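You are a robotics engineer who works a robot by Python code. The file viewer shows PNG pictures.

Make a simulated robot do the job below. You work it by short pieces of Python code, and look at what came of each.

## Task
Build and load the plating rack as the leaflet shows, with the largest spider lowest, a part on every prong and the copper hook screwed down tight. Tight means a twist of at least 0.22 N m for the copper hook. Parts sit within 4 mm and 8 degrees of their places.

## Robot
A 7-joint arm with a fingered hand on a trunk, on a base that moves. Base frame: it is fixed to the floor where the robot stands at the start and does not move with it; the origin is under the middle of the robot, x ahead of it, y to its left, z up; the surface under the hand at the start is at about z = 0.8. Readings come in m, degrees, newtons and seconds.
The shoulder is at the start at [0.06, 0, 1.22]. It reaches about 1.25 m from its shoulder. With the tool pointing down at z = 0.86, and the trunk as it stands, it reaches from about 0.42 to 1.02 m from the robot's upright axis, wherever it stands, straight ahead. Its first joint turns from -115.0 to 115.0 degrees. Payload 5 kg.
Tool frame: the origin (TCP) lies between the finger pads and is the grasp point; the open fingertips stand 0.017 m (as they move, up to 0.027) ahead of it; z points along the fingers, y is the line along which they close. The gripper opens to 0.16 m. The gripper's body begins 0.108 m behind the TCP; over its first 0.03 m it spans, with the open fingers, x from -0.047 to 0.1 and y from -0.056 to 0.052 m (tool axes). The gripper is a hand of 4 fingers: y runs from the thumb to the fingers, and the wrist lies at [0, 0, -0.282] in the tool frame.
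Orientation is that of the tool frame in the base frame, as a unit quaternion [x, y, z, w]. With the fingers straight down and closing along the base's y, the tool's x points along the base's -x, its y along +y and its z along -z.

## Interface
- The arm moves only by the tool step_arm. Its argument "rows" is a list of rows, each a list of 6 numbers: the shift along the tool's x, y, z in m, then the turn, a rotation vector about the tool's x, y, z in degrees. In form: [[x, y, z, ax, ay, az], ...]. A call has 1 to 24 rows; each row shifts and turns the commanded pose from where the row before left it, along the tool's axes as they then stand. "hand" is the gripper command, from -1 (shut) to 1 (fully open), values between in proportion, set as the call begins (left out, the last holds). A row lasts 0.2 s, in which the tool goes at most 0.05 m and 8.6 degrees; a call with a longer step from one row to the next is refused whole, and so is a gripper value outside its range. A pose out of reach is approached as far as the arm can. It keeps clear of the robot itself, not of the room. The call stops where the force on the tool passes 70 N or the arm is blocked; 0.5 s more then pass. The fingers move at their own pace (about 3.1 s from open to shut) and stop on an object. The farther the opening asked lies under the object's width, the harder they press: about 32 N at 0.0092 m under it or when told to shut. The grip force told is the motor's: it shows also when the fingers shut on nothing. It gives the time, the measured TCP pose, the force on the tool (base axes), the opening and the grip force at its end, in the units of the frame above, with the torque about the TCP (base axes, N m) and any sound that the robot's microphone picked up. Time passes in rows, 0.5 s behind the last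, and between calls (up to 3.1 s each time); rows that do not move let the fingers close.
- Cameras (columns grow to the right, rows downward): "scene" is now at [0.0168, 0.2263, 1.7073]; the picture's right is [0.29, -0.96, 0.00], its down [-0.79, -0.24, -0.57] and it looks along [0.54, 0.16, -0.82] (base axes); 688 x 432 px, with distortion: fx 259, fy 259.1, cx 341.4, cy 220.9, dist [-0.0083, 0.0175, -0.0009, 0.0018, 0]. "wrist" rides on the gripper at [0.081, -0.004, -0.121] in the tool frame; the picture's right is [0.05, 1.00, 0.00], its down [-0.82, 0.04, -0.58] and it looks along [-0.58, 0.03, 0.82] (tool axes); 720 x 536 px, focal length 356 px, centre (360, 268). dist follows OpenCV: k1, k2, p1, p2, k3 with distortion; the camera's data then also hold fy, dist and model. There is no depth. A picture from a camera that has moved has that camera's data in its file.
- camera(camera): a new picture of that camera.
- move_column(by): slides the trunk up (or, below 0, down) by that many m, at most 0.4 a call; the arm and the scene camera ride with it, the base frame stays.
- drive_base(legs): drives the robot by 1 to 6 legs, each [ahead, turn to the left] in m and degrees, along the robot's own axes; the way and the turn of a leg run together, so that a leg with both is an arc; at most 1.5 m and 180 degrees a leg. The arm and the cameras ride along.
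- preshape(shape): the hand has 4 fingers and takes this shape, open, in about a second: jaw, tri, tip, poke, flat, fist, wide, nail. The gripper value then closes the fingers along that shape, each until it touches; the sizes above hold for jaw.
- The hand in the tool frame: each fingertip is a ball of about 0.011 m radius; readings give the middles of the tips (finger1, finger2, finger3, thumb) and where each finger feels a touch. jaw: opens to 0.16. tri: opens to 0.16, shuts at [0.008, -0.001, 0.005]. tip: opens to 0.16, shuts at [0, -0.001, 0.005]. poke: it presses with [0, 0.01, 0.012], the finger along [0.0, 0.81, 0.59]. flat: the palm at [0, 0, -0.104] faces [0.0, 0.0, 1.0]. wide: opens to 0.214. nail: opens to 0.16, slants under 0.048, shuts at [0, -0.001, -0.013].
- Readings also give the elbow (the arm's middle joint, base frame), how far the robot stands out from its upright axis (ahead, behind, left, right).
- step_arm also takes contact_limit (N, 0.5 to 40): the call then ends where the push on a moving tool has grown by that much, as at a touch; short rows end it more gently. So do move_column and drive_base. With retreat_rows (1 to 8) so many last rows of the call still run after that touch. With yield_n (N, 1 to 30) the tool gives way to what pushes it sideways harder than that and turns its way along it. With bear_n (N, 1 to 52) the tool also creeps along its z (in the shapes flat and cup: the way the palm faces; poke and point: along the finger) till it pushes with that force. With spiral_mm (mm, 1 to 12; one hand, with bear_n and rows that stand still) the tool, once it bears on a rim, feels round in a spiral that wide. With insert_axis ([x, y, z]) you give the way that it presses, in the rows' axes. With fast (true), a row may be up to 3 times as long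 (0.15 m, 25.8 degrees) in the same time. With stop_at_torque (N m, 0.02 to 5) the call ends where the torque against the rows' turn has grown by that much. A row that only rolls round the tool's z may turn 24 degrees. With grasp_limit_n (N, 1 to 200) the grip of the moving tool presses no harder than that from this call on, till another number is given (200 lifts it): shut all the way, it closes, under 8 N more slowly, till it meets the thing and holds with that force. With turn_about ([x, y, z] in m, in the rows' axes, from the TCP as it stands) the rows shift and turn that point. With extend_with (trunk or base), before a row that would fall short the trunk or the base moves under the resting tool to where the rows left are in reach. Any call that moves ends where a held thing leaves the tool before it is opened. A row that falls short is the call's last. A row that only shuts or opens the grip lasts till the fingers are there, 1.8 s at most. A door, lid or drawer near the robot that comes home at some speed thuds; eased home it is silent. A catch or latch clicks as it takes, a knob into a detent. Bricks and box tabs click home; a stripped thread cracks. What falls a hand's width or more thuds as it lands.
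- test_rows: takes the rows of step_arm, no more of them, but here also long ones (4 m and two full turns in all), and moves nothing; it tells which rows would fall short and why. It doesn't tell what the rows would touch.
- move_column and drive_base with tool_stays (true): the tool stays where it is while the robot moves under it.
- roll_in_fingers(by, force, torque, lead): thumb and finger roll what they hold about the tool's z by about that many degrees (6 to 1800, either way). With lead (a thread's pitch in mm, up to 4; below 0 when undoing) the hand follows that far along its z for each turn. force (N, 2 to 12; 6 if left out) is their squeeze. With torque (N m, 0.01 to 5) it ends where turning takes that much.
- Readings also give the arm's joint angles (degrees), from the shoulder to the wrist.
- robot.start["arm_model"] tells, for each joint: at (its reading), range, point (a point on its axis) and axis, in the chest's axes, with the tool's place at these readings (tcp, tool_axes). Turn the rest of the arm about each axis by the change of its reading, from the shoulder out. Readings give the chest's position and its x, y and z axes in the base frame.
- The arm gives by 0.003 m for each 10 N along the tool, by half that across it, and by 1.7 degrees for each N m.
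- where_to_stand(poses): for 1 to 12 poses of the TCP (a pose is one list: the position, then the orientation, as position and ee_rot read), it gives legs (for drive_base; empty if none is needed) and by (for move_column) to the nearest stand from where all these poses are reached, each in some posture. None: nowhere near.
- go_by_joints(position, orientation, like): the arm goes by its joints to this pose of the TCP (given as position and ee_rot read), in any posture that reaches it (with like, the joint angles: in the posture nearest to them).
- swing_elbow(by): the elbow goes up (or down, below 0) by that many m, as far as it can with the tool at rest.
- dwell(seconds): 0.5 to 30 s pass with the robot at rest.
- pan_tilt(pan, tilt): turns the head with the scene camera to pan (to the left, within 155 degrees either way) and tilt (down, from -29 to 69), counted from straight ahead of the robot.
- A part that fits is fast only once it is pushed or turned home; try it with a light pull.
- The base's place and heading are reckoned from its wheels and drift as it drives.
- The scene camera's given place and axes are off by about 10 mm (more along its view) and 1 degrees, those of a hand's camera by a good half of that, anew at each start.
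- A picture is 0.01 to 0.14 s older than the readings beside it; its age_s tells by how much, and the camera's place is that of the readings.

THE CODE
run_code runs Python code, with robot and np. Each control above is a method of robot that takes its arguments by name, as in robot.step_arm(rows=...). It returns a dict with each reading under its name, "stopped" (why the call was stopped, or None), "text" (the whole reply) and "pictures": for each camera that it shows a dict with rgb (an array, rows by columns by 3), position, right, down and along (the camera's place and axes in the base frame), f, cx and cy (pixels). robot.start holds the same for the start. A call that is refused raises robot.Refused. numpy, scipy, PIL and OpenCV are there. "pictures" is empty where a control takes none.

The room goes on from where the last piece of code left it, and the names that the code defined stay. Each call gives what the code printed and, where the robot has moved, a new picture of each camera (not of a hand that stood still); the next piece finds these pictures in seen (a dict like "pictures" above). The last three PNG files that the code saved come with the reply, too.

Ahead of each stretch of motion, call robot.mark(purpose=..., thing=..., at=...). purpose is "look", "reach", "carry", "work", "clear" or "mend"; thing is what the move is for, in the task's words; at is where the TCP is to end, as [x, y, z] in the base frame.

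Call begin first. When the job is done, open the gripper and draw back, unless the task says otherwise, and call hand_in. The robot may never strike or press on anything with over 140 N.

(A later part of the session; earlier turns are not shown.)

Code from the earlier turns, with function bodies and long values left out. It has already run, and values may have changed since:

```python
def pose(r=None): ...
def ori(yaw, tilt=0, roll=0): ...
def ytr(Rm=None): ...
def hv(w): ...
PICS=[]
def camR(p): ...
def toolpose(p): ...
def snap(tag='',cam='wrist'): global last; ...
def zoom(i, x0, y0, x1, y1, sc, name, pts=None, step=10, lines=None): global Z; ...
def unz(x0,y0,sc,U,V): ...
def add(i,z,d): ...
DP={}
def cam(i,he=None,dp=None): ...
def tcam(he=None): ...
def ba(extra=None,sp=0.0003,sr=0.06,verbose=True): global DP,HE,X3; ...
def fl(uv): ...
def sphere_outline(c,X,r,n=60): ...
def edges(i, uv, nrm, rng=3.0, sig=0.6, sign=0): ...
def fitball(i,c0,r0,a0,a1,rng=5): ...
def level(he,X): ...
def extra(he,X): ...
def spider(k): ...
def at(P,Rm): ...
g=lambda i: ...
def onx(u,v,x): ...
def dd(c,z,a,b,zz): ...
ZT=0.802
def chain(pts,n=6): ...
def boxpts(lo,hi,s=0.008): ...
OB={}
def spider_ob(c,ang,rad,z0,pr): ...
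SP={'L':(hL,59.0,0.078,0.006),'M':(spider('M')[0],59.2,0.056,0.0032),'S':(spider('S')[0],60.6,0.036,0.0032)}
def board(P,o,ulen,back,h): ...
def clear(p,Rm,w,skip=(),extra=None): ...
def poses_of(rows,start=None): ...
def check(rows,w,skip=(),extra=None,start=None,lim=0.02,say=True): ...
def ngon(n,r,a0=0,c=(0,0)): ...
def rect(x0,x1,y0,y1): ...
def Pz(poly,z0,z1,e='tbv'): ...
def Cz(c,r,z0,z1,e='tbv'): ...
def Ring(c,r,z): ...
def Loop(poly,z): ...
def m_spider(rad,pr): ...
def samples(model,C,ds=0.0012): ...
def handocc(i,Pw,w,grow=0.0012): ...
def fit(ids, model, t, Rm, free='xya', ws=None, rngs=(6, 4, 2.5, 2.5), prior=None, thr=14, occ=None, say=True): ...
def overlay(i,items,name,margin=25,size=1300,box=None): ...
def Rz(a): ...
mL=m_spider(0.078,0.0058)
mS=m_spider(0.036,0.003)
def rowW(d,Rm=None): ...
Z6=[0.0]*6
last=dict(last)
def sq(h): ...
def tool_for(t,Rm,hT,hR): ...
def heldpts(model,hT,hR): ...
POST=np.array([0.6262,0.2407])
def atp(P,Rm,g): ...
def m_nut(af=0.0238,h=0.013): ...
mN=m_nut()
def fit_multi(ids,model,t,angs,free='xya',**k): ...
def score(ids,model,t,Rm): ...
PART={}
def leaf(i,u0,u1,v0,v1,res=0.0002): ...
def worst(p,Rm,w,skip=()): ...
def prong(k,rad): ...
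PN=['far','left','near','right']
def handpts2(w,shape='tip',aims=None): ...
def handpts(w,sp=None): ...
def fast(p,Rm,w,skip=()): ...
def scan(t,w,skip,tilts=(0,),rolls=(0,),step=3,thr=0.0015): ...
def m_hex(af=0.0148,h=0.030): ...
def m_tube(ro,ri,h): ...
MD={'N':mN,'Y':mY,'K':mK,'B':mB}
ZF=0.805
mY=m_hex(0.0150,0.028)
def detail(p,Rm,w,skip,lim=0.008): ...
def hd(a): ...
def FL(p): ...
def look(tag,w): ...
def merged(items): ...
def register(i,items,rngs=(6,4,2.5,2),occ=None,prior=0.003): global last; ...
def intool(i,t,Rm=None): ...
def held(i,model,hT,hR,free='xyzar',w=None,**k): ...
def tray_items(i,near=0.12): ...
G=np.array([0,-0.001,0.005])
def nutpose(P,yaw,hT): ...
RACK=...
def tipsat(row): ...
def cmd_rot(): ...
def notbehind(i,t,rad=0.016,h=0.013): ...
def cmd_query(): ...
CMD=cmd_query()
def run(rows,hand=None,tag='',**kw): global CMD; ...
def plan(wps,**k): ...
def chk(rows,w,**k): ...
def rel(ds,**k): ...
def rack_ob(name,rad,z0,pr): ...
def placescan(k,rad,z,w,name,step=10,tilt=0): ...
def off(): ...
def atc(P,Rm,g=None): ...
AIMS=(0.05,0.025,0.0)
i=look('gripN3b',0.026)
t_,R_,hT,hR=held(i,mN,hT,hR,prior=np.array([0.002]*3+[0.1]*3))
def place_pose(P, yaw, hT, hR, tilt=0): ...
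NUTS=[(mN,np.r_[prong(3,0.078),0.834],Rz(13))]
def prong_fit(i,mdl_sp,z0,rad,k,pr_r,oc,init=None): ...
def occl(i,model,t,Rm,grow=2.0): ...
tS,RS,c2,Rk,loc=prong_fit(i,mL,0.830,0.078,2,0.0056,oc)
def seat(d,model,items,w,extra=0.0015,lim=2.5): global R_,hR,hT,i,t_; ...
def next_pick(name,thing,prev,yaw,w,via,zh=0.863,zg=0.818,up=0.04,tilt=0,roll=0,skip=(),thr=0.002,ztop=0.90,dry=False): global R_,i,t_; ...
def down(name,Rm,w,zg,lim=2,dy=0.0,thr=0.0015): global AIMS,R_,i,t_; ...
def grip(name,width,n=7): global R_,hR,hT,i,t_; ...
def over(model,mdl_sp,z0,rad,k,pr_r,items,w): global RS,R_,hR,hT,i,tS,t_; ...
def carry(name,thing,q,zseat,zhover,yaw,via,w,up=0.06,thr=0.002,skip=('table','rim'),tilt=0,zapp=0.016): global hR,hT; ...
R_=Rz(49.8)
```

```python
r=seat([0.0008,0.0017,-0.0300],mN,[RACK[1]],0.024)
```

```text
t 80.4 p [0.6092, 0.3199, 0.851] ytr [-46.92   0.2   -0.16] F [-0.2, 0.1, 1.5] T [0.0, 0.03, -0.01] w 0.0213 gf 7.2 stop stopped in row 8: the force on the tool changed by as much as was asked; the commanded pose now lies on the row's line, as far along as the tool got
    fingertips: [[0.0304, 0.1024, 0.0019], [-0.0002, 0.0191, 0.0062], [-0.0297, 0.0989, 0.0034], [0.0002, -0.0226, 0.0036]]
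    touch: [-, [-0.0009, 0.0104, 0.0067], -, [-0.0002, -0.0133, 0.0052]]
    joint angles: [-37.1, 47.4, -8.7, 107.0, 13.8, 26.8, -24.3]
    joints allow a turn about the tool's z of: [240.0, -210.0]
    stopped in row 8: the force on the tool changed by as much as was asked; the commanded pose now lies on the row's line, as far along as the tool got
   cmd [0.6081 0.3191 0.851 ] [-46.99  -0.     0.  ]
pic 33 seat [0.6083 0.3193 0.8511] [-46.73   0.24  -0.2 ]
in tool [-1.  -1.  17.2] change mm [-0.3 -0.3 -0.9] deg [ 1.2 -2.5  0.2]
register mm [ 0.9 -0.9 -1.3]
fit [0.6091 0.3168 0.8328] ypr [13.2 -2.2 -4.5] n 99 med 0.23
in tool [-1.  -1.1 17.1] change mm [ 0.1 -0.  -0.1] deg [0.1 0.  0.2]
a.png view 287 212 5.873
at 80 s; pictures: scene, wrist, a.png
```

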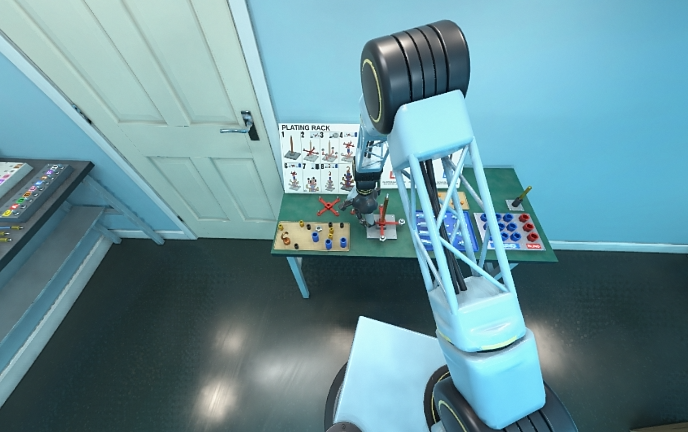

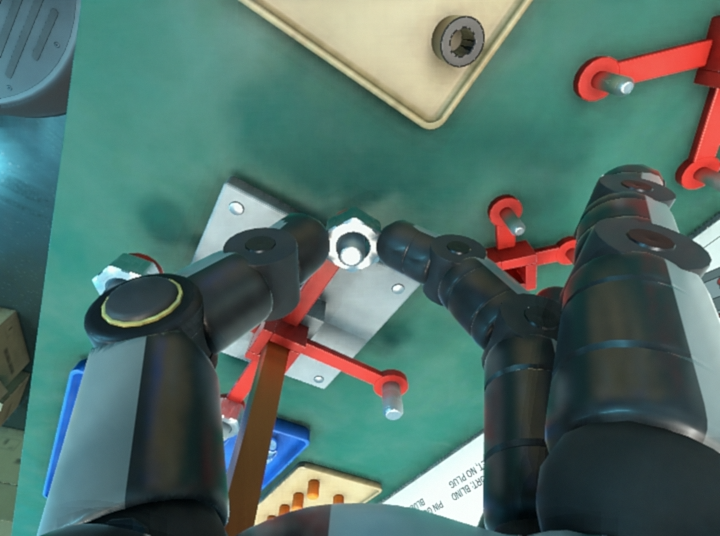

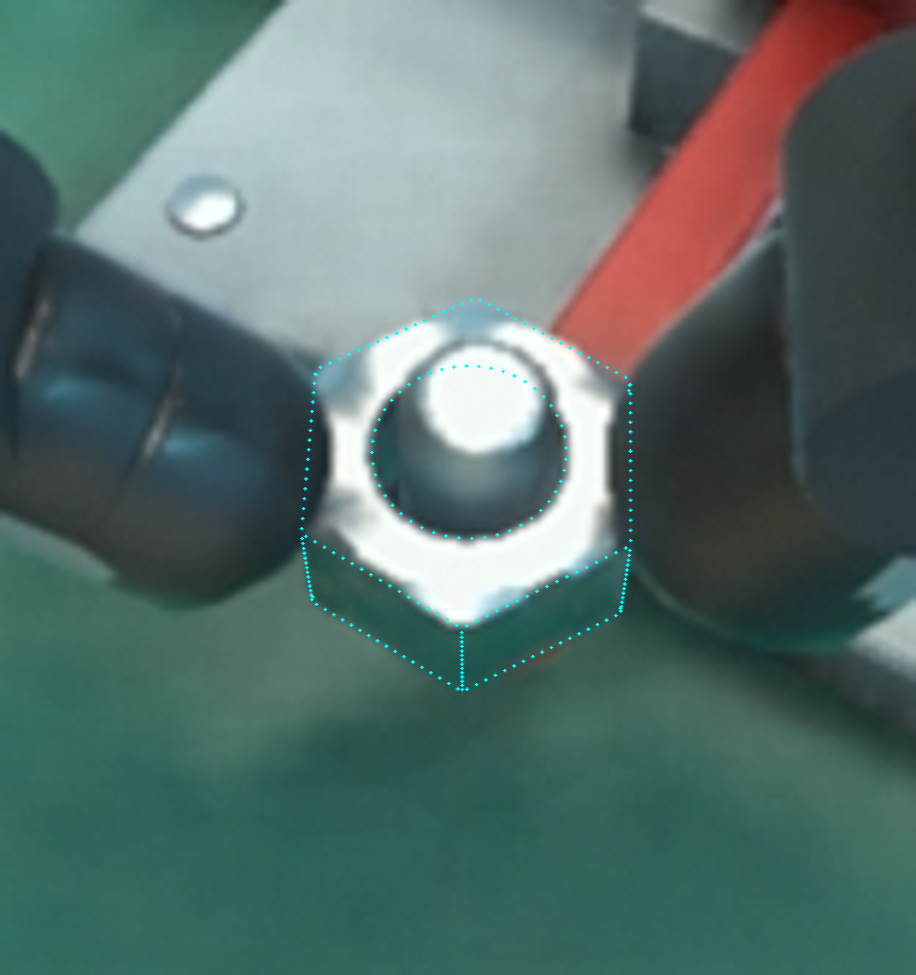

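```python
OB['nut_left']=[(*prong(1,0.078),0.0135,0.834,0.8475)]; NUTS.append((mN,np.r_[prong(1,0.078),0.834],Rz(13)))
next_pick('N2','steel nut','steel nut',-42,0.032,[],skip=('nut_left','spLleft','spL'))
```

```text
rows 10 end [0.5438 0.4854 0.868 ] [-42.  -0.   0.] clear mm: [('post', np.float64(11.1), 'body', 0), ('B1', np.float64(12.4), 'th', 9), ('spS', np.float64(18.5), 'spare', 0)]
[('rim', np.float64(3.2), 'f2'), ('B1', np.float64(7.1), 'th')]
t 81.9 p [0.6092, 0.3195, 0.8499] ytr [-46.77   0.2   -0.16] F [0.3, 0.9, 0.2] T [-0.01, -0.03, -0.01] w 0.0319 gf 0.0 stop None
    mean force: [0.02, -0.02, 0.96]
    fingertips: [[0.0299, 0.1144, -0.0074], [0.0002, 0.0256, 0.0068], [-0.0301, 0.1179, -0.0102], [0.0001, -0.0295, 0.0036]]
    joint angles: [-37.0, 47.4, -8.6, 107.0, 13.8, 26.7, -24.4]
    joints allow a turn about the tool's z of: [240.0, -210.0]
   cmd [0.6081 0.3191 0.851 ] [-46.99  -0.     0.  ]
t 84.6 p [0.5446, 0.488, 0.8672] ytr [-42.31  -0.15   0.07] F [-0.1, -0.2, -0.4] T [0.01, 0.01, 0.02] w 0.0319 gf 0.0 stop None
    fingertips: [[0.0294, 0.1246, -0.0147], [0.0002, 0.0256, 0.0068], [-0.0297, 0.1251, -0.0151], [0.0001, -0.0295, 0.0036]]
    joint angles: [-51.9, 49.2, -9.3, 99.0, 13.5, 32.8, -13.4]
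    joints allow a turn about the tool's z of: [220.0, -220.0]
   cmd [0.5438 0.4854 0.868 ] [-42.  -0.   0.]
pic 34 overN2 [0.5452 0.4869 0.8676] [-42.22  -0.19   0.1 ]
register mm [-0.1 -1.1  0.6]
fit [0.543  0.4847 0.8055] ypr [17.6  0.   0. ] n 123 med 0.23
a.png view 189 218 3.721
at 85 s; pictures: scene, wrist, a.png
```

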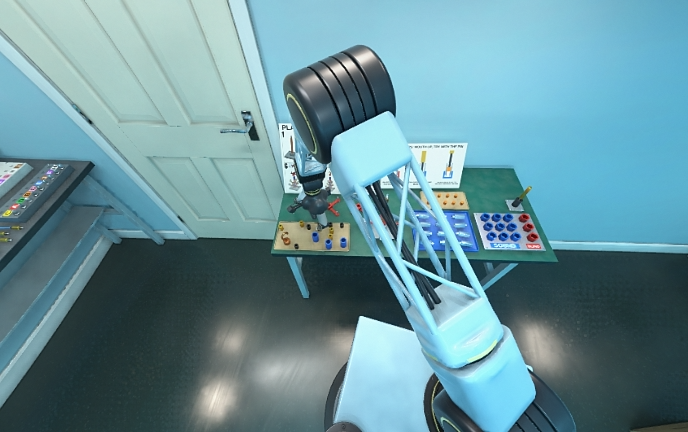

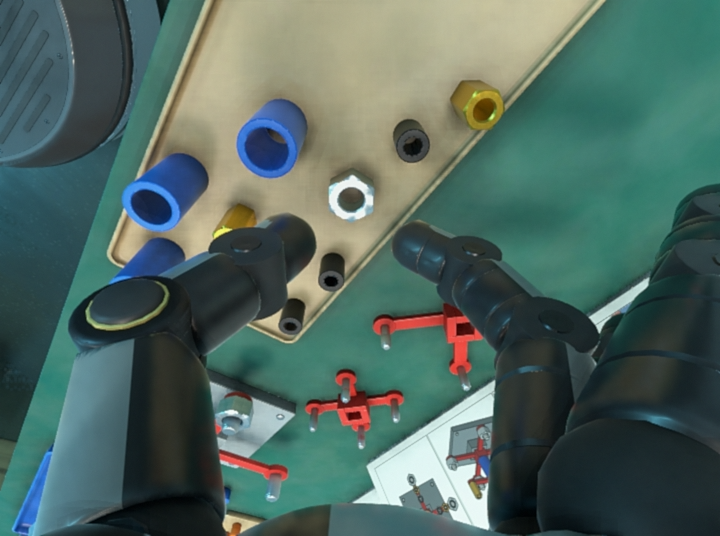

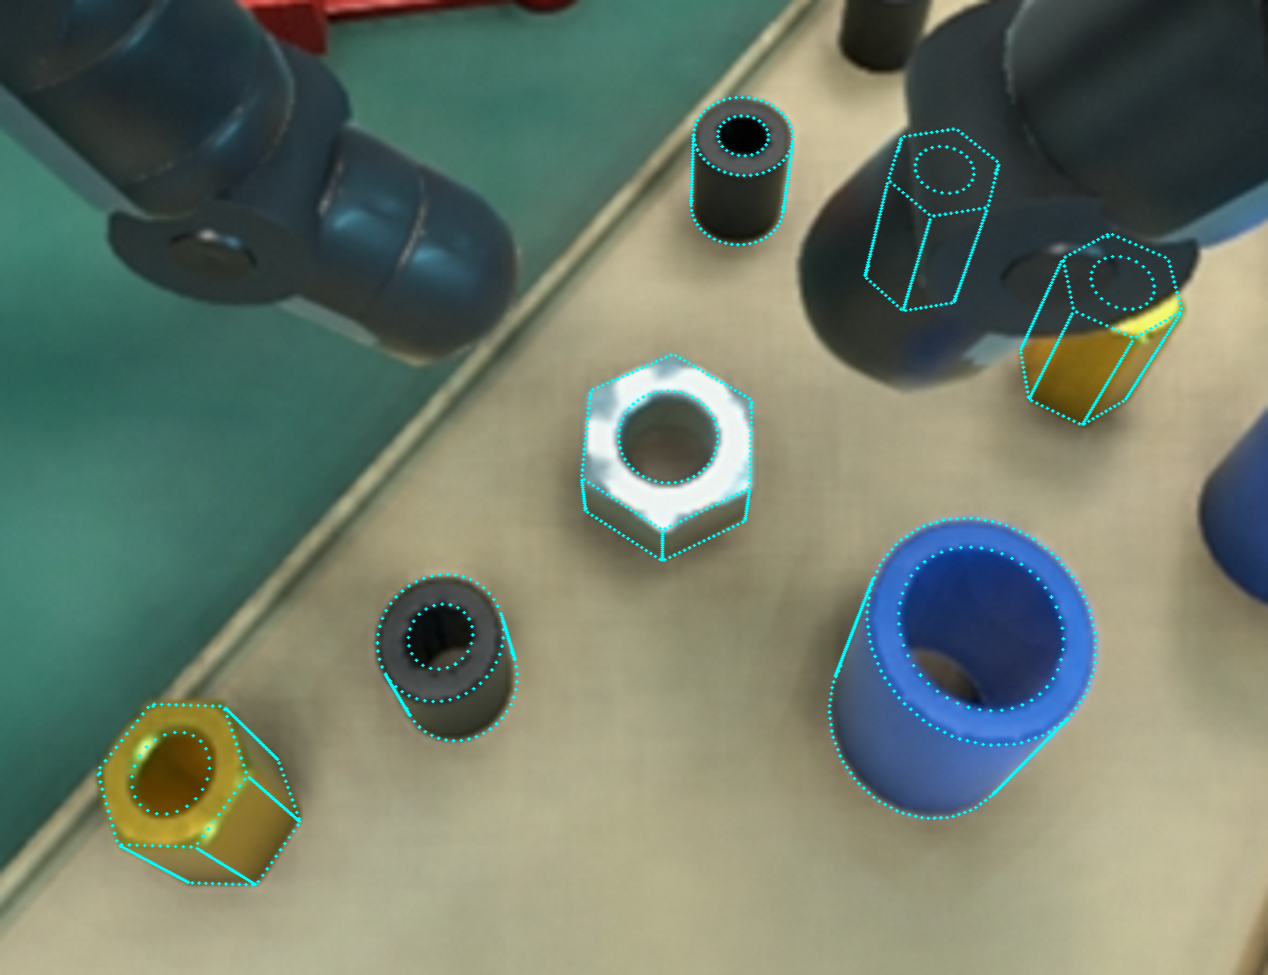

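```python
def grip(name,width,n=7):
    global i,t_,R_,hT,hR
    r=run([Z6,Z6],hand=hv(max(0,width-0.009)),grasp_limit_n=n,tag='grip'+name)
    i=look('grip'+name,width); DP[i]=DP[i-1].copy()
    t_,R_=fit(i,MD[name[0]],t_,R_,'xya' if name[0] in 'NY' else 'xy',rngs=(5,3,2)); hT,hR=intool(i,t_,R_); print('in tool',np.round(hT*1e3,1))
    overlay(i,[(MD[name[0]],t_,R_)],'c.png',margin=60,size=800)
    return r['gripper_force']>2.5 and r['grip_width']>width-0.0045
if down('N2',ori(-42.3),0.032,0.8172) and grip('N2',0.024):
    if carry('N2','steel nut',prong(0,0.078),0.834,0.865,-166,[([0.685,0.40,0.905],-135)],0.024):
        dt,ds=over(mN,mL,0.830,0.078,0,0.0056,[RACK[1]],0.024)
```

```text
rows 11 end [0.5424 0.4852 0.8219] [-42.3  -0.    0. ] clear mm: [('rim', np.float64(3.6), 'f2', 10), ('B1', np.float64(6.2), 'th', 9), ('Y3', np.float64(9.2), 'th', 10), ('K3', np.float64(11.8), 'f2', 8), ('B2', np.float64(14.9), 'th', 10), ('Y2', np.float64(16.5), 'th', 10)]
t 87.6 p [0.5422, 0.4852, 0.8229] ytr [-42.31  -0.15   0.07] F [0.1, 0.2, 1.1] T [-0.03, 0.03, -0.01] w 0.0319 gf 0.2 stop stopped in row 11: the force on the tool changed by as much as was asked; the commanded pose now lies on the row's line, as far along as the tool got
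    fingertips: [[0.0294, 0.1246, -0.0147], [0.0002, 0.0256, 0.0068], [-0.0297, 0.1251, -0.0151], [0.0001, -0.0295, 0.0036]]
    touch: [-, -, -, [-0.0033, -0.0327, 0.0194]]
    joint angles: [-51.1, 53.1, -8.2, 98.4, 13.8, 29.5, -13.7]
    joints allow a turn about the tool's z of: [220.0, -220.0]
    stopped in row 11: the force on the tool changed by as much as was asked; the commanded pose now lies on the row's line, as far along as the tool got
   cmd [0.5425 0.485  0.823 ] [-4.227e+01  0.000e+00 -1.000e-02]
pic 35 downN2 [0.5426 0.4856 0.8235] [-4.225e+01 -1.500e-01 -2.000e-02]
register mm [ 0.5 -1.5  0.1]
fit [0.543  0.4847 0.8055] ypr [18.3  0.   0. ] n 98 med 0.47
grip point in tool [0.4 0.4 6.4]
a.png view 274 205 5.242
t 89.1 p [0.5421, 0.4853, 0.8227] ytr [-42.31  -0.15   0.07] F [0.2, -0.3, 1.2] T [0.01, 0.04, 0.03] w 0.0214 gf 6.9 stop None
    mean force: [-0.2, -0.29, 0.59]
    fingertips: [[0.0296, 0.11, -0.0031], [-0.0002, 0.0212, 0.006], [-0.0297, 0.1079, -0.0019], [-0.0007, -0.0229, 0.0042]]
    touch: [-, [0.0007, 0.0105, 0.0052], -, [-0.0002, -0.0144, 0.0067]]
    joint angles: [-51.1, 53.1, -8.2, 98.4, 13.8, 29.4, -13.7]
    joints allow a turn about the tool's z of: [220.0, -220.0]
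   cmd [0.5425 0.485  0.823 ] [-4.227e+01  0.000e+00 -1.000e-02]
pic 36 gripN2 [0.5425 0.4856 0.8233] [-42.26  -0.16   0.  ]
fit [0.5422 0.4834 0.8055] ypr [18.4  0.   0. ] n 75 med 0.46
in tool [-0.  -1.  17.9]
c.png view 277 204 3.226
rows 23 end [0.7021 0.2586 0.8829] [-1.66e+02  0.00e+00 -1.00e-02] clear mm: [('B1', np.float64(6.2), 'th', 0), ('spM', np.float64(8.5), 'spare', 0), ('K3', np.float64(11.7), 'f2', 0), ('Y3', np.float64(12.9), 'th', 0), ('spLfar', np.float64(13.0), 'held', 22), ('Y2', np.float64(17.2), 'th', 0), ('B2', np.float64(18.5), 'th', 0), ('post', np.float64(19.5), 'body', 21)]
at seat [('spL', np.float64(7.5), 'f2'), ('spLfar', np.float64(7.7), 'th')]
t 94.1 p [0.7029, 0.2583, 0.8804] ytr [-1.6598e+02  2.1000e-01 -1.4000e-01] F [0.6, 0.1, -1.1] T [0.01, 0.01, 0.02] w 0.0216 gf 6.6 stop None
    fingertips: [[0.0295, 0.0954, 0.0047], [-0.0002, 0.0212, 0.006], [-0.0296, 0.0983, 0.004], [-0.0007, -0.0229, 0.0042]]
    touch: [-, [-0.0001, 0.011, 0.0063], -, [0.0001, -0.0127, 0.0059]]
    joint angles: [-47.1, 54.4, -35.6, 98.1, 44.6, 42.7, 64.4]
    joints allow a turn about the tool's z of: [120.0, -320.0]
   cmd [0.7021 0.2586 0.8829] [-1.66e+02  0.00e+00 -1.00e-02]
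pic 37 over [0.7003 0.2589 0.8811] [-1.6582e+02  3.0000e-02 -1.8000e-01]
in tool [-0.4 -0.9 17.8] change mm [-0.3  0.1 -0.1] deg [-0.3 -2.3 -0.2]
register mm [-0.2 -0.5 -0.8]
fit [0.6994 0.2591 0.8626] ypr [-105.    -1.4   -2. ] n 103 med 0.24
in tool [-0.4 -0.9 17.8] change mm [-0.  0.  0.] deg [-0.2 -0.1  0.1]
fit [0.6262 0.2413 0.8305] ypr [12.4  0.6  0.2] n 250 med 0.36
fit [0.7017 0.2577 0.8297] ypr [12.4  0.6  0.2] n 72 med 0.16
local shift mm [-0.7 -0.2  0. ]
top mm [ 2.5 -1.4 -8.3] seat mm [  2.3  -1.4 -28.8]
a.png view 322 249 7.992
b.png view 211 97 2.65
at 94 s; pictures: scene, wrist, c.png, a.png, b.png
```

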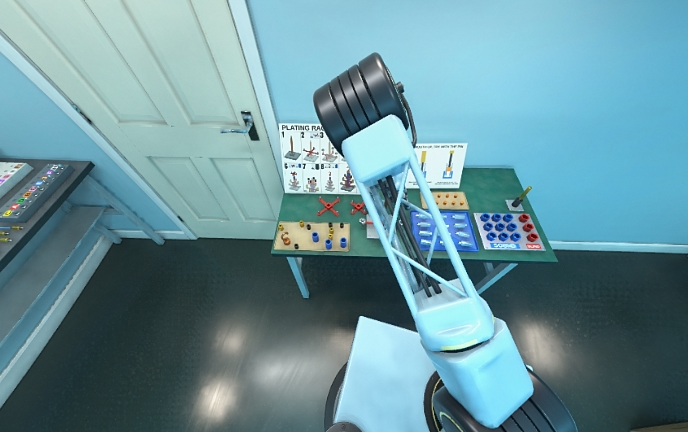

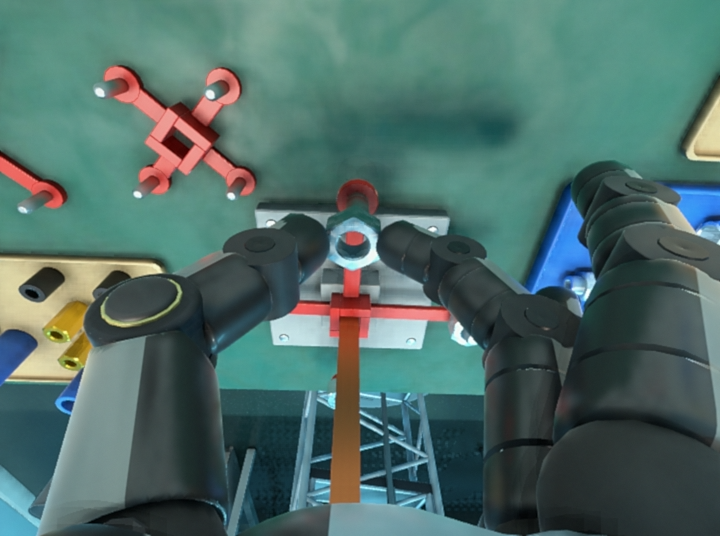

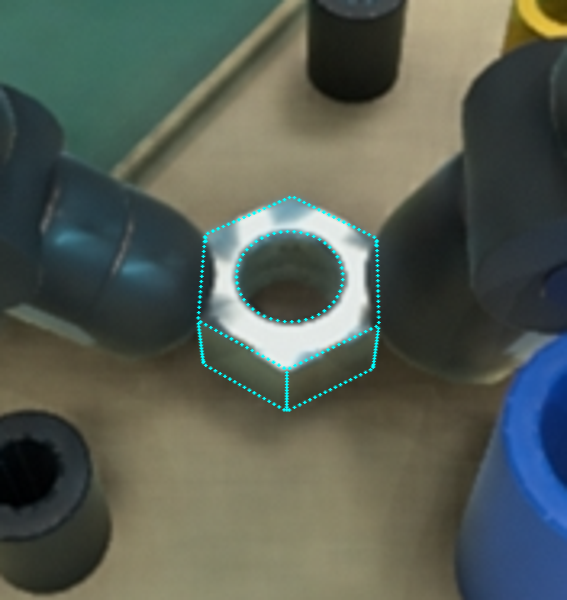

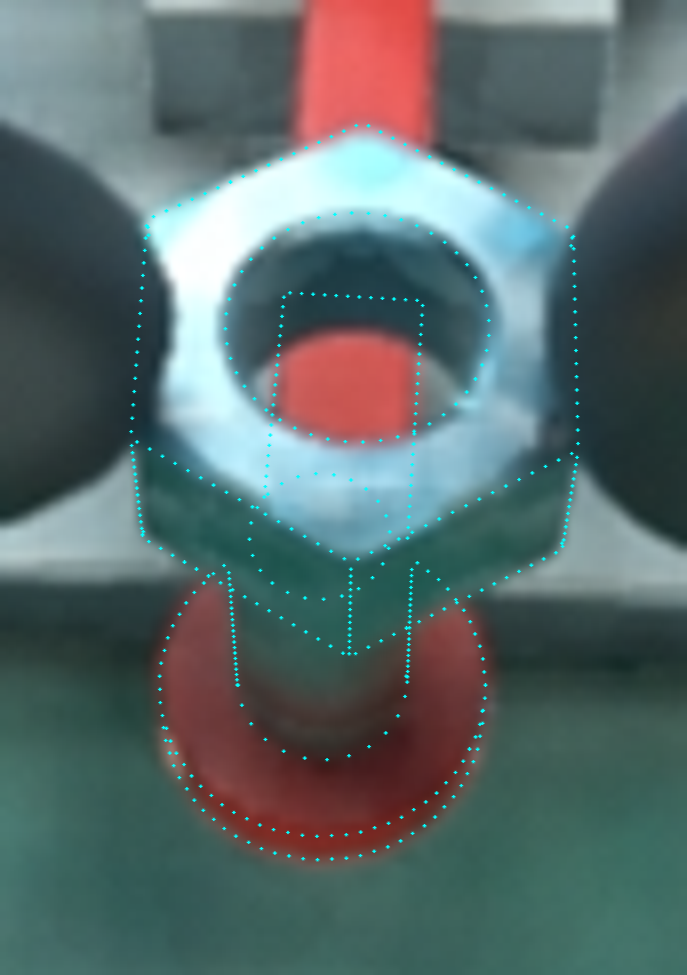

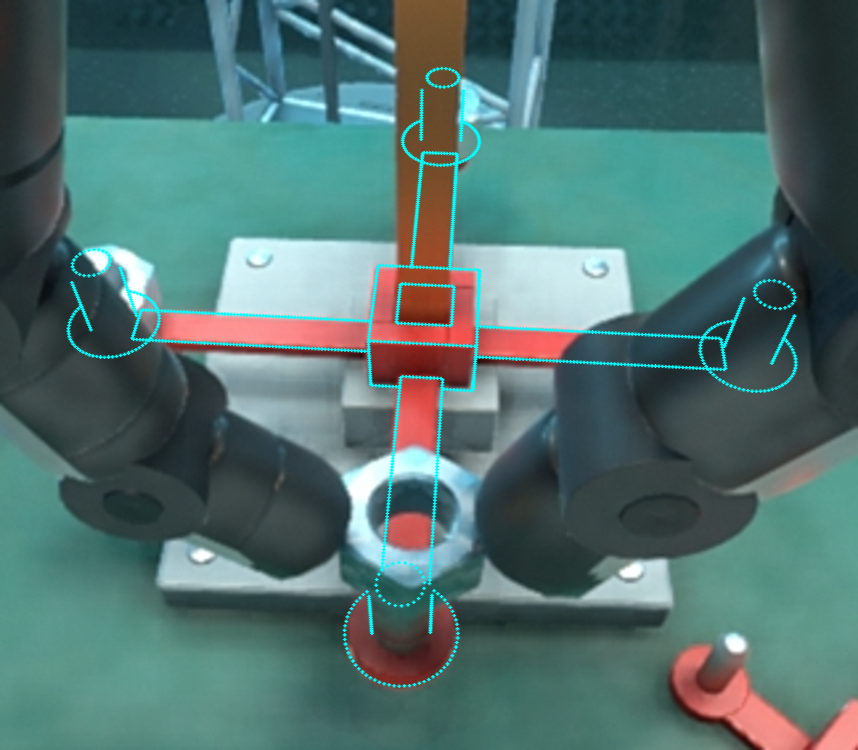

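```python
r=seat([0.0021,-0.0014,-0.0282],mN,[RACK[1]],0.024,extra=0.001)
```

```text
t 96.1 p [0.7053, 0.2579, 0.853] ytr [-1.6598e+02  2.1000e-01 -1.4000e-01] F [-0.7, -0.5, 1.0] T [0.01, 0.04, 0.02] w 0.0216 gf 6.8 stop None
    fingertips: [[0.0295, 0.0954, 0.0047], [-0.0002, 0.0212, 0.006], [-0.0296, 0.0983, 0.004], [-0.0007, -0.0229, 0.0042]]
    touch: [-, [-0.0002, 0.0111, 0.006], -, [0.0008, -0.0133, 0.0064]]
    joint angles: [-46.5, 57.0, -35.0, 97.4, 46.9, 41.4, 62.7]
    joints allow a turn about the tool's z of: [120.0, -320.0]
   cmd [0.7042 0.2572 0.8537] [-1.66e+02  0.00e+00 -1.00e-02]
pic 38 seat [0.7033 0.2579 0.8524] [-1.6584e+02  7.0000e-02 -1.1000e-01]
in tool [-1.2 -0.8 18.7] change mm [-0.8  0.   0.9] deg [-0.  -1.1 -0.6]
register mm [-1.3 -1.   0. ]
fit [0.7004 0.2573 0.8335] ypr [-104.3   -2.    -3.2] n 95 med 0.23
in tool [-1.4 -0.8 19. ] change mm [-0.2  0.   0.2] deg [ 0.1 -0.1 -0.1]
a.png view 288 214 5.909
at 96 s; pictures: scene, wrist, a.png
```

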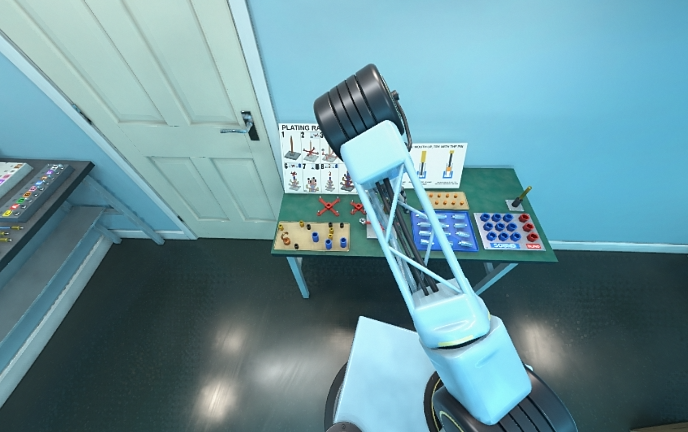

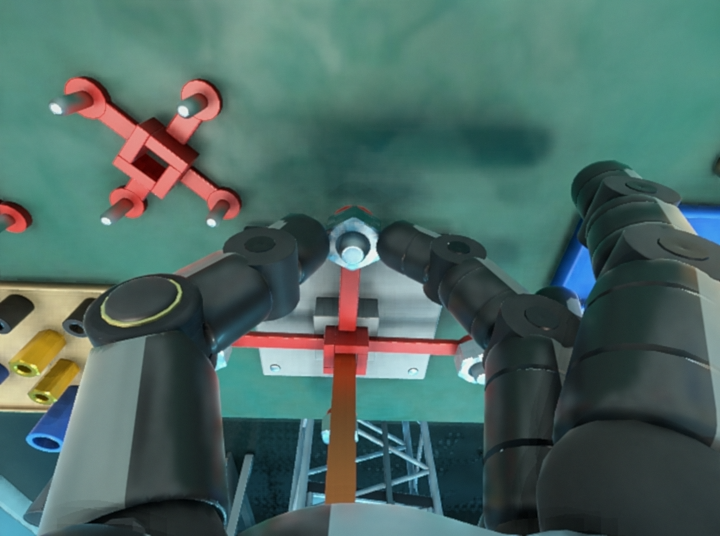

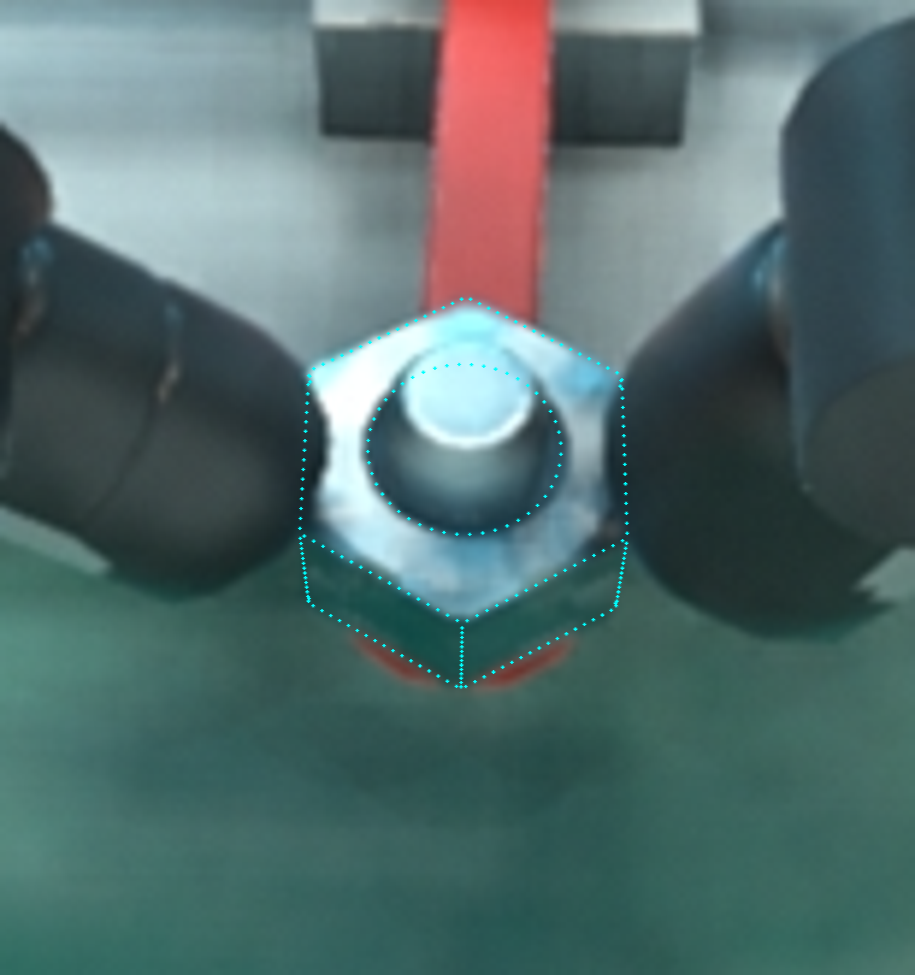

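```python
OB['nut_far']=[(*prong(0,0.078),0.0135,0.834,0.8475)]; NUTS.append((mN,np.r_[prong(0,0.078),0.834],Rz(15)))
def windows(t,w,skip,tilt=0,roll=0,thr=0.004,step=4,lo=-240):
    ys=np.arange(lo,lo+360,step); v=[fast(*at(t,ori(y,tilt,roll)),w,skip) for y in ys]; d=np.array([x[0] for x in v]); o=[]; j=0
    while j<len(ys):
        if d[j]>thr:
            k=j
            while k+1<len(ys) and d[k+1]>thr: k+=1
            b=j+np.argmax(d[j:k+1]); o.append('%d..%d (best %d: %.0f %s)'%(ys[j],ys[k],ys[b],d[b]*1e3,v[b][1])); j=k
        j+=1
    return '; '.join(o)
for n in ('B1','B2','B3'):
    for tl in (0,30): print(n,tl,windows(np.r_[PART[n][0][:2],0.838],0.034,(n,),tl))
print('on post',windows(np.r_[POST,0.879],0.034,(),30))
for n in ('Y1','Y2','Y3','Y4'):
    print(n,'flats',round(PART[n][1].as_euler('ZYX',degrees=True)[0]%60),windows(np.r_[PART[n][0][:2],0.8265],0.024,(n,)))
for n in ('K1','K2','K3','K4'): print(n,windows(np.r_[PART[n][0][:2],0.8205],0.024,(n,)))
for tl in (0,15,25): print('spM',tl,[(y,'%.0f %s'%(lambda a:(a[0]*1e3,a[1]))(fast(*at(np.r_[SP['M'][0][:2],0.816],ori(y,tl)),0.044,('spM',)))) for y in (-166,-121,-76,-31,14,59,104)])
```

```text
B1 0 -240..-216 (best -240: 19 K3/th); -144..-144 (best -144: 7 K2/spare); -124..-108 (best -112: 8 K1/spare); -88..-64 (best -76: 18 rim/spare); -32..-28 (best -32: 6 B2/th); 60..116 (best 84: 21 floor/spare)
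B1 30 -240..-232 (best -240: 6 floor/spare); -176..-176 (best -176: 5 B3/spare); -104..-100 (best -100: 6 rim/spare); -84..-84 (best -84: 5 hook/body); 56..116 (best 56: 6 floor/spare)
B2 0 -220..-208 (best -216: 7 Y3/th); -184..-184 (best -184: 4 B1/th); -44..-36 (best -40: 7 Y3/f2); 48..52 (best 48: 5 B3/th)
B2 30 -216..-200 (best -212: 6 floor/spare); -136..-136 (best -136: 5 rim/spare)
B3 0 -240..-180 (best -240: 16 rim/f2); -116..-116 (best -116: 5 nut_left/spare); -76..-72 (best -76: 7 K1/spare); -40..-36 (best -40: 8 K1/spare); 52..116 (best 108: 16 rim/f2)
B3 30 -240..-184 (best -240: 6 floor/spare); -116..-116 (best -116: 5 B2/th); -44..-36 (best -40: 6 floor/spare); 44..116 (best 48: 6 floor/spare)
on post -240..116 (best -28: 6 post/body)
Y1 flats 49 -128..-124 (best -128: 5 rim/f2); -92..-56 (best -76: 5 rim/f2)
Y2 flats 0 -184..-180 (best -180: 8 nut_left/spare); 0..4 (best 4: 6 rim/spare); 36..48 (best 36: 5 B1/spare)
Y3 flats 20 
Y4 flats 55 -112..-104 (best -108: 5 rim/th); -12..76 (best 20: 6 rim/f2)
K1 
K2 
K3 
K4 
spM 0 [(-166, '-10 spS/spare'), (-121, '-1 floor/spare'), (-76, '-1 floor/spare'), (-31, '-1 floor/spare'), (14, '-1 floor/spare'), (59, '-5 rim/spare'), (104, '-8 Y2/spare')]
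spM 15 [(-166, '-8 floor/spare'), (-121, '-8 floor/spare'), (-76, '-8 floor/spare'), (-31, '-8 floor/spare'), (14, '-8 floor/spare'), (59, '-10 rim/spare'), (104, '-8 floor/spare')]
spM 25 [(-166, '-13 floor/spare'), (-121, '-13 floor/spare'), (-76, '-13 floor/spare'), (-31, '-13 floor/spare'), (14, '-13 floor/spare'), (59, '-13 floor/spare'), (104, '-13 floor/spare')]
at 96 s; pictures: none, as the robot has not moved
```

```python
_fast=fast
def fast(p,Rm,w,skip=()):
    global ZF
    z=ZF; ZF=0.7; o=_fast(p,Rm,w,skip); ZF=z; return o
for b in ('B1','B2','B3'):
    print('without',b)
    for n,sk in (('Y2',()),('Y3',()),('Y3',('Y2',)),('Y2',('Y3',)),('Y1',()),('Y4',())):
        if n in ('Y1','Y4') and b!='B1': continue
        print('  ',n,sk,windows(np.r_[PART[n][0][:2],0.8275],0.023,(n,b,'spM')+sk))
sv=dict(OB); OB.pop('spM'); rack_ob('spM',0.056,0.886,0.0032); OB['blue1']=[(*POST,0.0126,0.846,0.886)]
for k in range(4): print(PN[k],placescan(k,0.056,0.890+0.022,0.023,'spM'))
OB.clear(); OB.update(sv)
```

```text
without B1
   Y2 () -184..-180 (best -180: 8 nut_left/spare); 0..4 (best 4: 7 rim/spare); 36..44 (best 36: 6 K3/spare)
   Y3 () -168..-164 (best -168: 5 B3/f2); -140..-140 (best -140: 5 B2/th); 20..40 (best 20: 9 K3/spare)
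   Y3 ('Y2',) -168..-164 (best -168: 5 B3/f2); -140..-140 (best -140: 5 B2/th); 20..44 (best 20: 9 K3/spare)
   Y2 ('Y3',) -184..-180 (best -180: 8 nut_left/spare); -116..-112 (best -112: 5 K2/f2); 0..4 (best 4: 7 rim/spare); 36..64 (best 36: 6 K3/spare)
   Y1 () -140..-124 (best -136: 7 rim/spare); -92..-56 (best -76: 6 rim/f2)
   Y4 () -116..-100 (best -112: 6 rim/th); -12..80 (best 20: 6 rim/f2)
without B2
   Y2 () -184..-180 (best -180: 8 nut_left/spare); 0..4 (best 4: 7 rim/spare); 36..44 (best 40: 5 B1/f2)
   Y3 () -140..-140 (best -140: 5 B1/th)
   Y3 ('Y2',) -240..-220 (best -240: 16 K2/th); -140..-140 (best -140: 5 B1/th); -112..-44 (best -76: 11 K2/f2); 48..116 (best 88: 18 K2/th)
   Y2 ('Y3',) -184..-180 (best -180: 8 nut_left/spare); -116..-112 (best -112: 5 K2/f2); 0..4 (best 4: 7 rim/spare); 36..52 (best 40: 5 B1/f2)
without B3
   Y2 () -192..-180 (best -180: 8 nut_left/spare); 0..4 (best 4: 7 rim/spare); 36..44 (best 40: 5 B1/f2)
   Y3 () -204..-180 (best -192: 9 Y2/th); -140..-140 (best -140: 5 B1/th); -16..-12 (best -12: 8 rim/spare)
   Y3 ('Y2',) -212..-180 (best -196: 12 B2/f2); -140..-140 (best -140: 5 B1/th); -16..-12 (best -12: 8 rim/spare)
   Y2 ('Y3',) -192..-180 (best -180: 8 nut_left/spare); -116..-112 (best -112: 5 K2/f2); 0..4 (best 4: 7 rim/spare); 36..52 (best 40: 5 B1/f2)
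far [(-196, 5, 'post/spare'), (-186, 7, 'post/body'), (-176, 7, 'post/body'), (-166, 7, 'post/body'), (-156, 7, 'post/body'), (-146, 7, 'post/body'), (-136, 7, 'post/body'), (-126, 7, 'post/body'), (-116, 7, 'post/body'), (-36, 7, 'post/body'), (-26, 7, 'post/body'), (-16, 7, 'post/body'), (-6, 7, 'post/body'), (4, 7, 'post/body'), (14, 7, 'post/body'), (24, 7, 'post/body'), (34, 7, 'post/body'), (44, 5, 'post/spare')]
left [(-226, 5, 'post/spare'), (-106, 5, 'post/spare'), (-96, 7, 'post/body'), (-86, 7, 'post/body'), (-76, 7, 'post/body'), (-66, 7, 'post/body'), (-56, 7, 'post/body'), (-46, 7, 'post/body'), (-36, 7, 'post/body'), (-26, 7, 'post/body'), (54, 7, 'post/body'), (64, 7, 'post/body'), (74, 7, 'post/body'), (84, 7, 'post/body'), (94, 7, 'post/body'), (104, 7, 'post/body'), (114, 7, 'post/body'), (124, 7, 'post/body')]
near [(-216, 7, 'post/body'), (-206, 7, 'post/body'), (-196, 7, 'post/body'), (-186, 7, 'post/body'), (-176, 7, 'post/body'), (-166, 7, 'post/body'), (-156, 7, 'post/body'), (-146, 7, 'post/body'), (-136, 5, 'post/spare'), (-16, 5, 'post/spare'), (-6, 7, 'post/body'), (4, 7, 'post/body'), (14, 7, 'post/body'), (24, 7, 'post/body'), (34, 7, 'post/body'), (44, 7, 'post/body'), (54, 7, 'post/body'), (64, 7, 'post/body')]
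right [(-226, 7, 'post/body'), (-216, 7, 'post/body'), (-206, 7, 'post/body'), (-126, 7, 'post/body'), (-116, 7, 'post/body'), (-106, 7, 'post/body'), (-96, 7, 'post/body'), (-86, 7, 'post/body'), (-76, 7, 'post/body'), (-66, 7, 'post/body'), (-56, 7, 'post/body'), (-46, 5, 'post/spare'), (74, 5, 'post/spare'), (84, 7, 'post/body'), (94, 7, 'post/body'), (104, 7, 'post/body'), (114, 7, 'post/body'), (124, 7, 'post/body')]
at 96 s; pictures: none, as the robot has not moved
```

```python
t=PART['B1'][0]
for y in (-106,-104,-102,-100,-98): print(y,[(a,float(b),c) for a,b,c in detail(*at(np.r_[t[:2],0.838],ori(y,30)),0.034,('B1',),0.012)])
next_pick('B1','blue spacer','steel nut',-101,0.034,[(np.array([0.69,0.39,0.925]),ori(-150,6))],zh=0.878,zg=0.838,tilt=30,skip=('nut_far','spLfar','spL'),ztop=0.915,up=0.045)
```

```text
-106 [('rim', 4.2, 'spare'), ('table', 6.5, 'spare')]
-104 [('rim', 4.8, 'spare'), ('table', 6.5, 'spare')]
-102 [('rim', 5.1, 'spare'), ('table', 6.5, 'spare'), ('spM', 11.2, 'spare')]
-100 [('rim', 5.5, 'spare'), ('table', 6.5, 'spare'), ('spM', 8.1, 'spare')]
-98 [('spM', 5.2, 'spare'), ('rim', 5.7, 'spare'), ('table', 6.5, 'spare')]
rows 16 end [0.4954 0.4833 0.8823] [-101.   30.   -0.] clear mm: []
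[('rim', np.float64(5.4), 'spare')]
t 97.8 p [0.7052, 0.258, 0.8527] ytr [-1.6598e+02  2.1000e-01 -1.4000e-01] F [-0.9, 0.3, 0.2] T [-0.04, -0.03, 0.0] w 0.0332 gf 0.1 stop None
    mean force: [-0.05, -0.05, 0.31]
    fingertips: [[0.0298, 0.1214, -0.0127], [0.0003, 0.0269, 0.0061], [-0.0298, 0.1223, -0.0119], [-0.0004, -0.0285, 0.0038]]
    joint angles: [-46.5, 57.0, -35.0, 97.4, 46.9, 41.4, 62.7]
    joints allow a turn about the tool's z of: [120.0, -320.0]
   cmd [0.7042 0.2572 0.8537] [-1.66e+02  0.00e+00 -1.00e-02]
t 101.4 p [0.497, 0.4835, 0.8818] ytr [-101.22   29.98    0.15] F [0.2, -0.7, -0.4] T [0.0, 0.01, -0.02] w 0.0338 gf 0.1 stop None
    fingertips: [[0.0301, 0.125, -0.015], [0.0003, 0.0269, 0.0061], [-0.0298, 0.1237, -0.0139], [-0.0004, -0.0285, 0.0038]]
    joint angles: [-72.8, 62.5, -31.6, 82.2, 14.6, 68.4, 52.4]
    joints allow a turn about the tool's z of: [150.0, -270.0]
   cmd [0.4954 0.4833 0.8823] [-101.   30.   -0.]
pic 39 overB1 [0.4958 0.4839 0.8837] [-101.18   30.09    0.12]
register mm [-0.1 -2.4 -0.7]
fit [0.4938 0.4807 0.8055] ypr [0. 0. 0.] n 161 med 0.58
a.png view 215 257 3.495
at 101 s; pictures: scene, wrist, a.png
```

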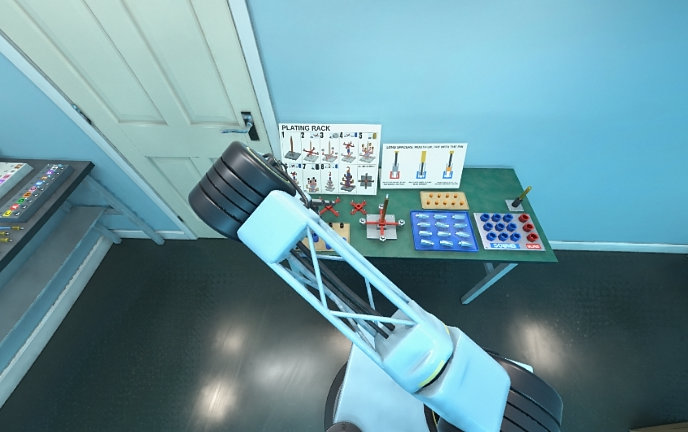

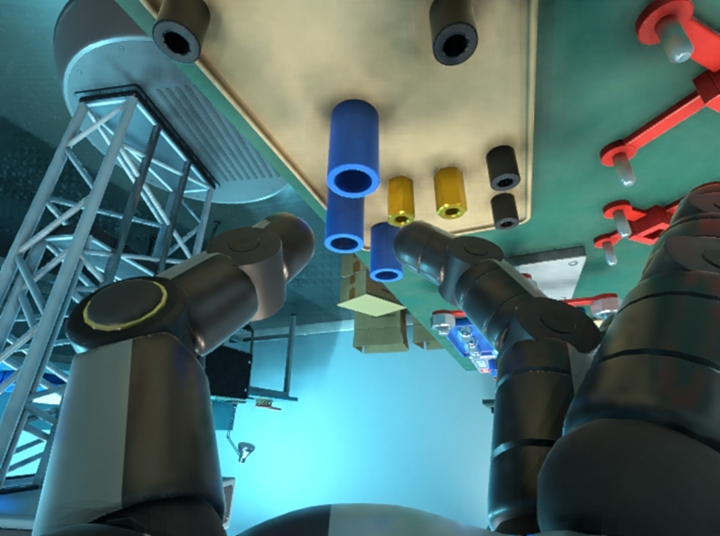

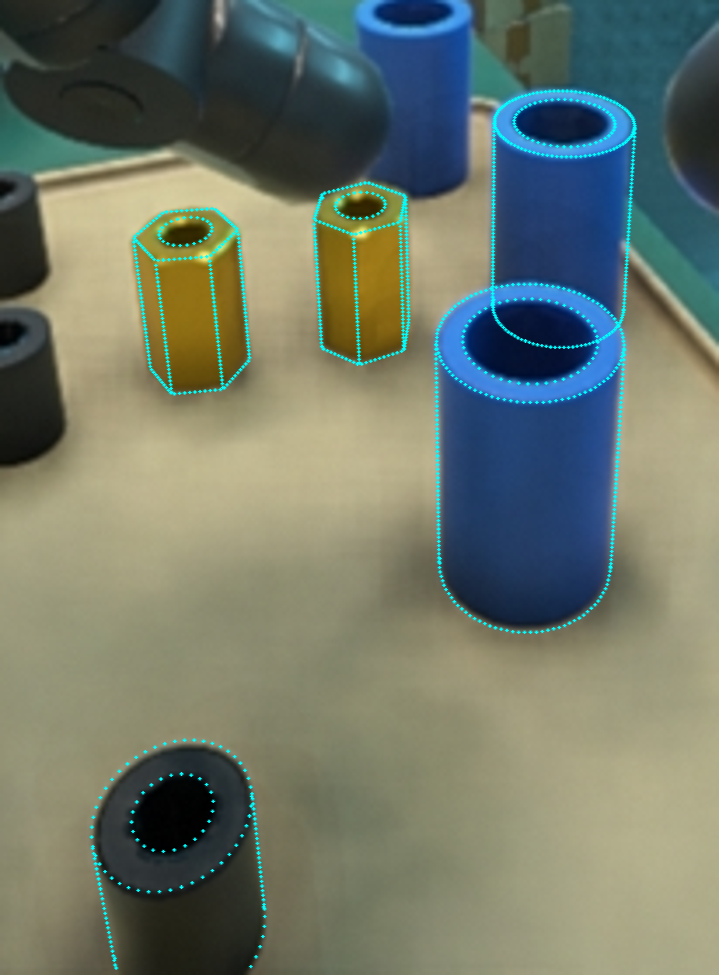

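```python
for h in (0.038,0.039,0.040):
    for ri in (0.0088,0.0093):
        m_=m_tube(0.0124,ri,h); a,b=fit([17,18,34,35,39],m_,PART['B1'][0],Rz(0),'xyz',rngs=(3,2),say=False); print(h,ri,np.round(a,4),round(score([17,18,34,35,39],m_,a,b),2))
for h in (0.019,0.020):
    m_=m_tube(0.0079,0.0041,h); a,b=fit([7,17,18,34,35,39],m_,PART['K3'][0],Rz(0),'xyz',rngs=(3,2),say=False); print(h,np.round(a,4),round(score([7,17,18,34,35,39],m_,a,b),2))
```

```text
0.038 0.0088 [0.4939 0.481  0.8074] 47.94
0.038 0.0093 [0.4939 0.481  0.8072] 47.56
0.039 0.0088 [0.4939 0.481  0.8064] 49.59
0.039 0.0093 [0.4939 0.481  0.8063] 49.01
0.04 0.0088 [0.4939 0.481  0.8055] 49.8
0.04 0.0093 [0.4939 0.481  0.8054] 49.3
0.019 [0.5382 0.5269 0.8064] 45.7
0.02 [0.5382 0.5269 0.8055] 46.65
at 101 s; pictures: none, as the robot has not moved
```

```python
mB=m_tube(0.0124,0.0089,0.040); MD['B']=mB; mK=m_tube(0.0079,0.0041,0.020); MD['K']=mK
DP[i]=np.zeros(6); last=dict(last); last['position']=list(PICS[i]['pos'])
register(i,tray_items(i),prior=0.001); t_,R_=fit(i,mB,*PART['B1'],'xy',rngs=(3,2)); print(off())
if down('B1',ori(-101,30),0.034,0.8385): ok=grip('B1',0.025); print(ok)
```

```text
register mm [-0.1 -2.4 -0.7]
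fit [0.4938 0.4808 0.8055] ypr [0. 0. 0.] n 163 med 0.33
[-0.00031504  0.00181975 -0.00063961]
rows 9 end [0.495  0.4849 0.8422] [-101.   30.    0.] clear mm: [('spM', np.float64(8.5), 'spare', 8), ('rim', np.float64(19.3), 'th', 8)]
t 103.6 p [0.497, 0.4852, 0.8404] ytr [-101.38   30.06    0.11] F [-0.4, 0.4, -0.6] T [0.02, 0.01, 0.01] w 0.0338 gf 0.0 stop None
    fingertips: [[0.0301, 0.125, -0.015], [0.0003, 0.0269, 0.0061], [-0.0298, 0.1237, -0.0139], [-0.0004, -0.0285, 0.0038]]
    joint angles: [-72.0, 65.9, -30.3, 80.7, 15.4, 66.3, 53.1]
    joints allow a turn about the tool's z of: [150.0, -270.0]
   cmd [0.495  0.4849 0.8422] [-101.   30.    0.]
pic 40 downB1 [0.4963 0.4843 0.8421] [-101.27   30.01    0.17]
register mm [-1.  -0.6  0.2]
fit [0.4938 0.4807 0.8055] ypr [0. 0. 0.] n 162 med 0.29
grip point in tool [-0.9 -1.   4.9]
a.png view 277 201 4.333
t 105.1 p [0.4969, 0.4852, 0.8405] ytr [-101.38   30.06    0.11] F [0.0, 0.5, -0.3] T [0.0, -0.03, 0.03] w 0.0226 gf 7.1 stop None
    mean force: [-0.11, -0.2, -0.04]
    fingertips: [[0.03, 0.1075, -0.0012], [-0.0009, 0.0206, 0.0062], [-0.0302, 0.1081, -0.0019], [0.0005, -0.023, 0.0038]]
    touch: [-, [-0.0019, 0.0117, 0.0074], -, [-0.0008, -0.0127, 0.0051]]
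    joint angles: [-72.0, 65.8, -30.2, 80.7, 15.4, 66.3, 53.1]
    joints allow a turn about the tool's z of: [150.0, -270.0]
   cmd [0.495  0.4849 0.8422] [-101.   30.    0.]
pic 41 gripB1 [0.4962 0.4842 0.8422] [-101.26   29.98    0.16]
fit [0.4936 0.4799 0.8055] ypr [0. 0. 0.] n 136 med 0.23
in tool [15. -1. 34.]
c.png view 277 200 2.667
True
at 105 s; pictures: scene, wrist, a.png, c.png
```

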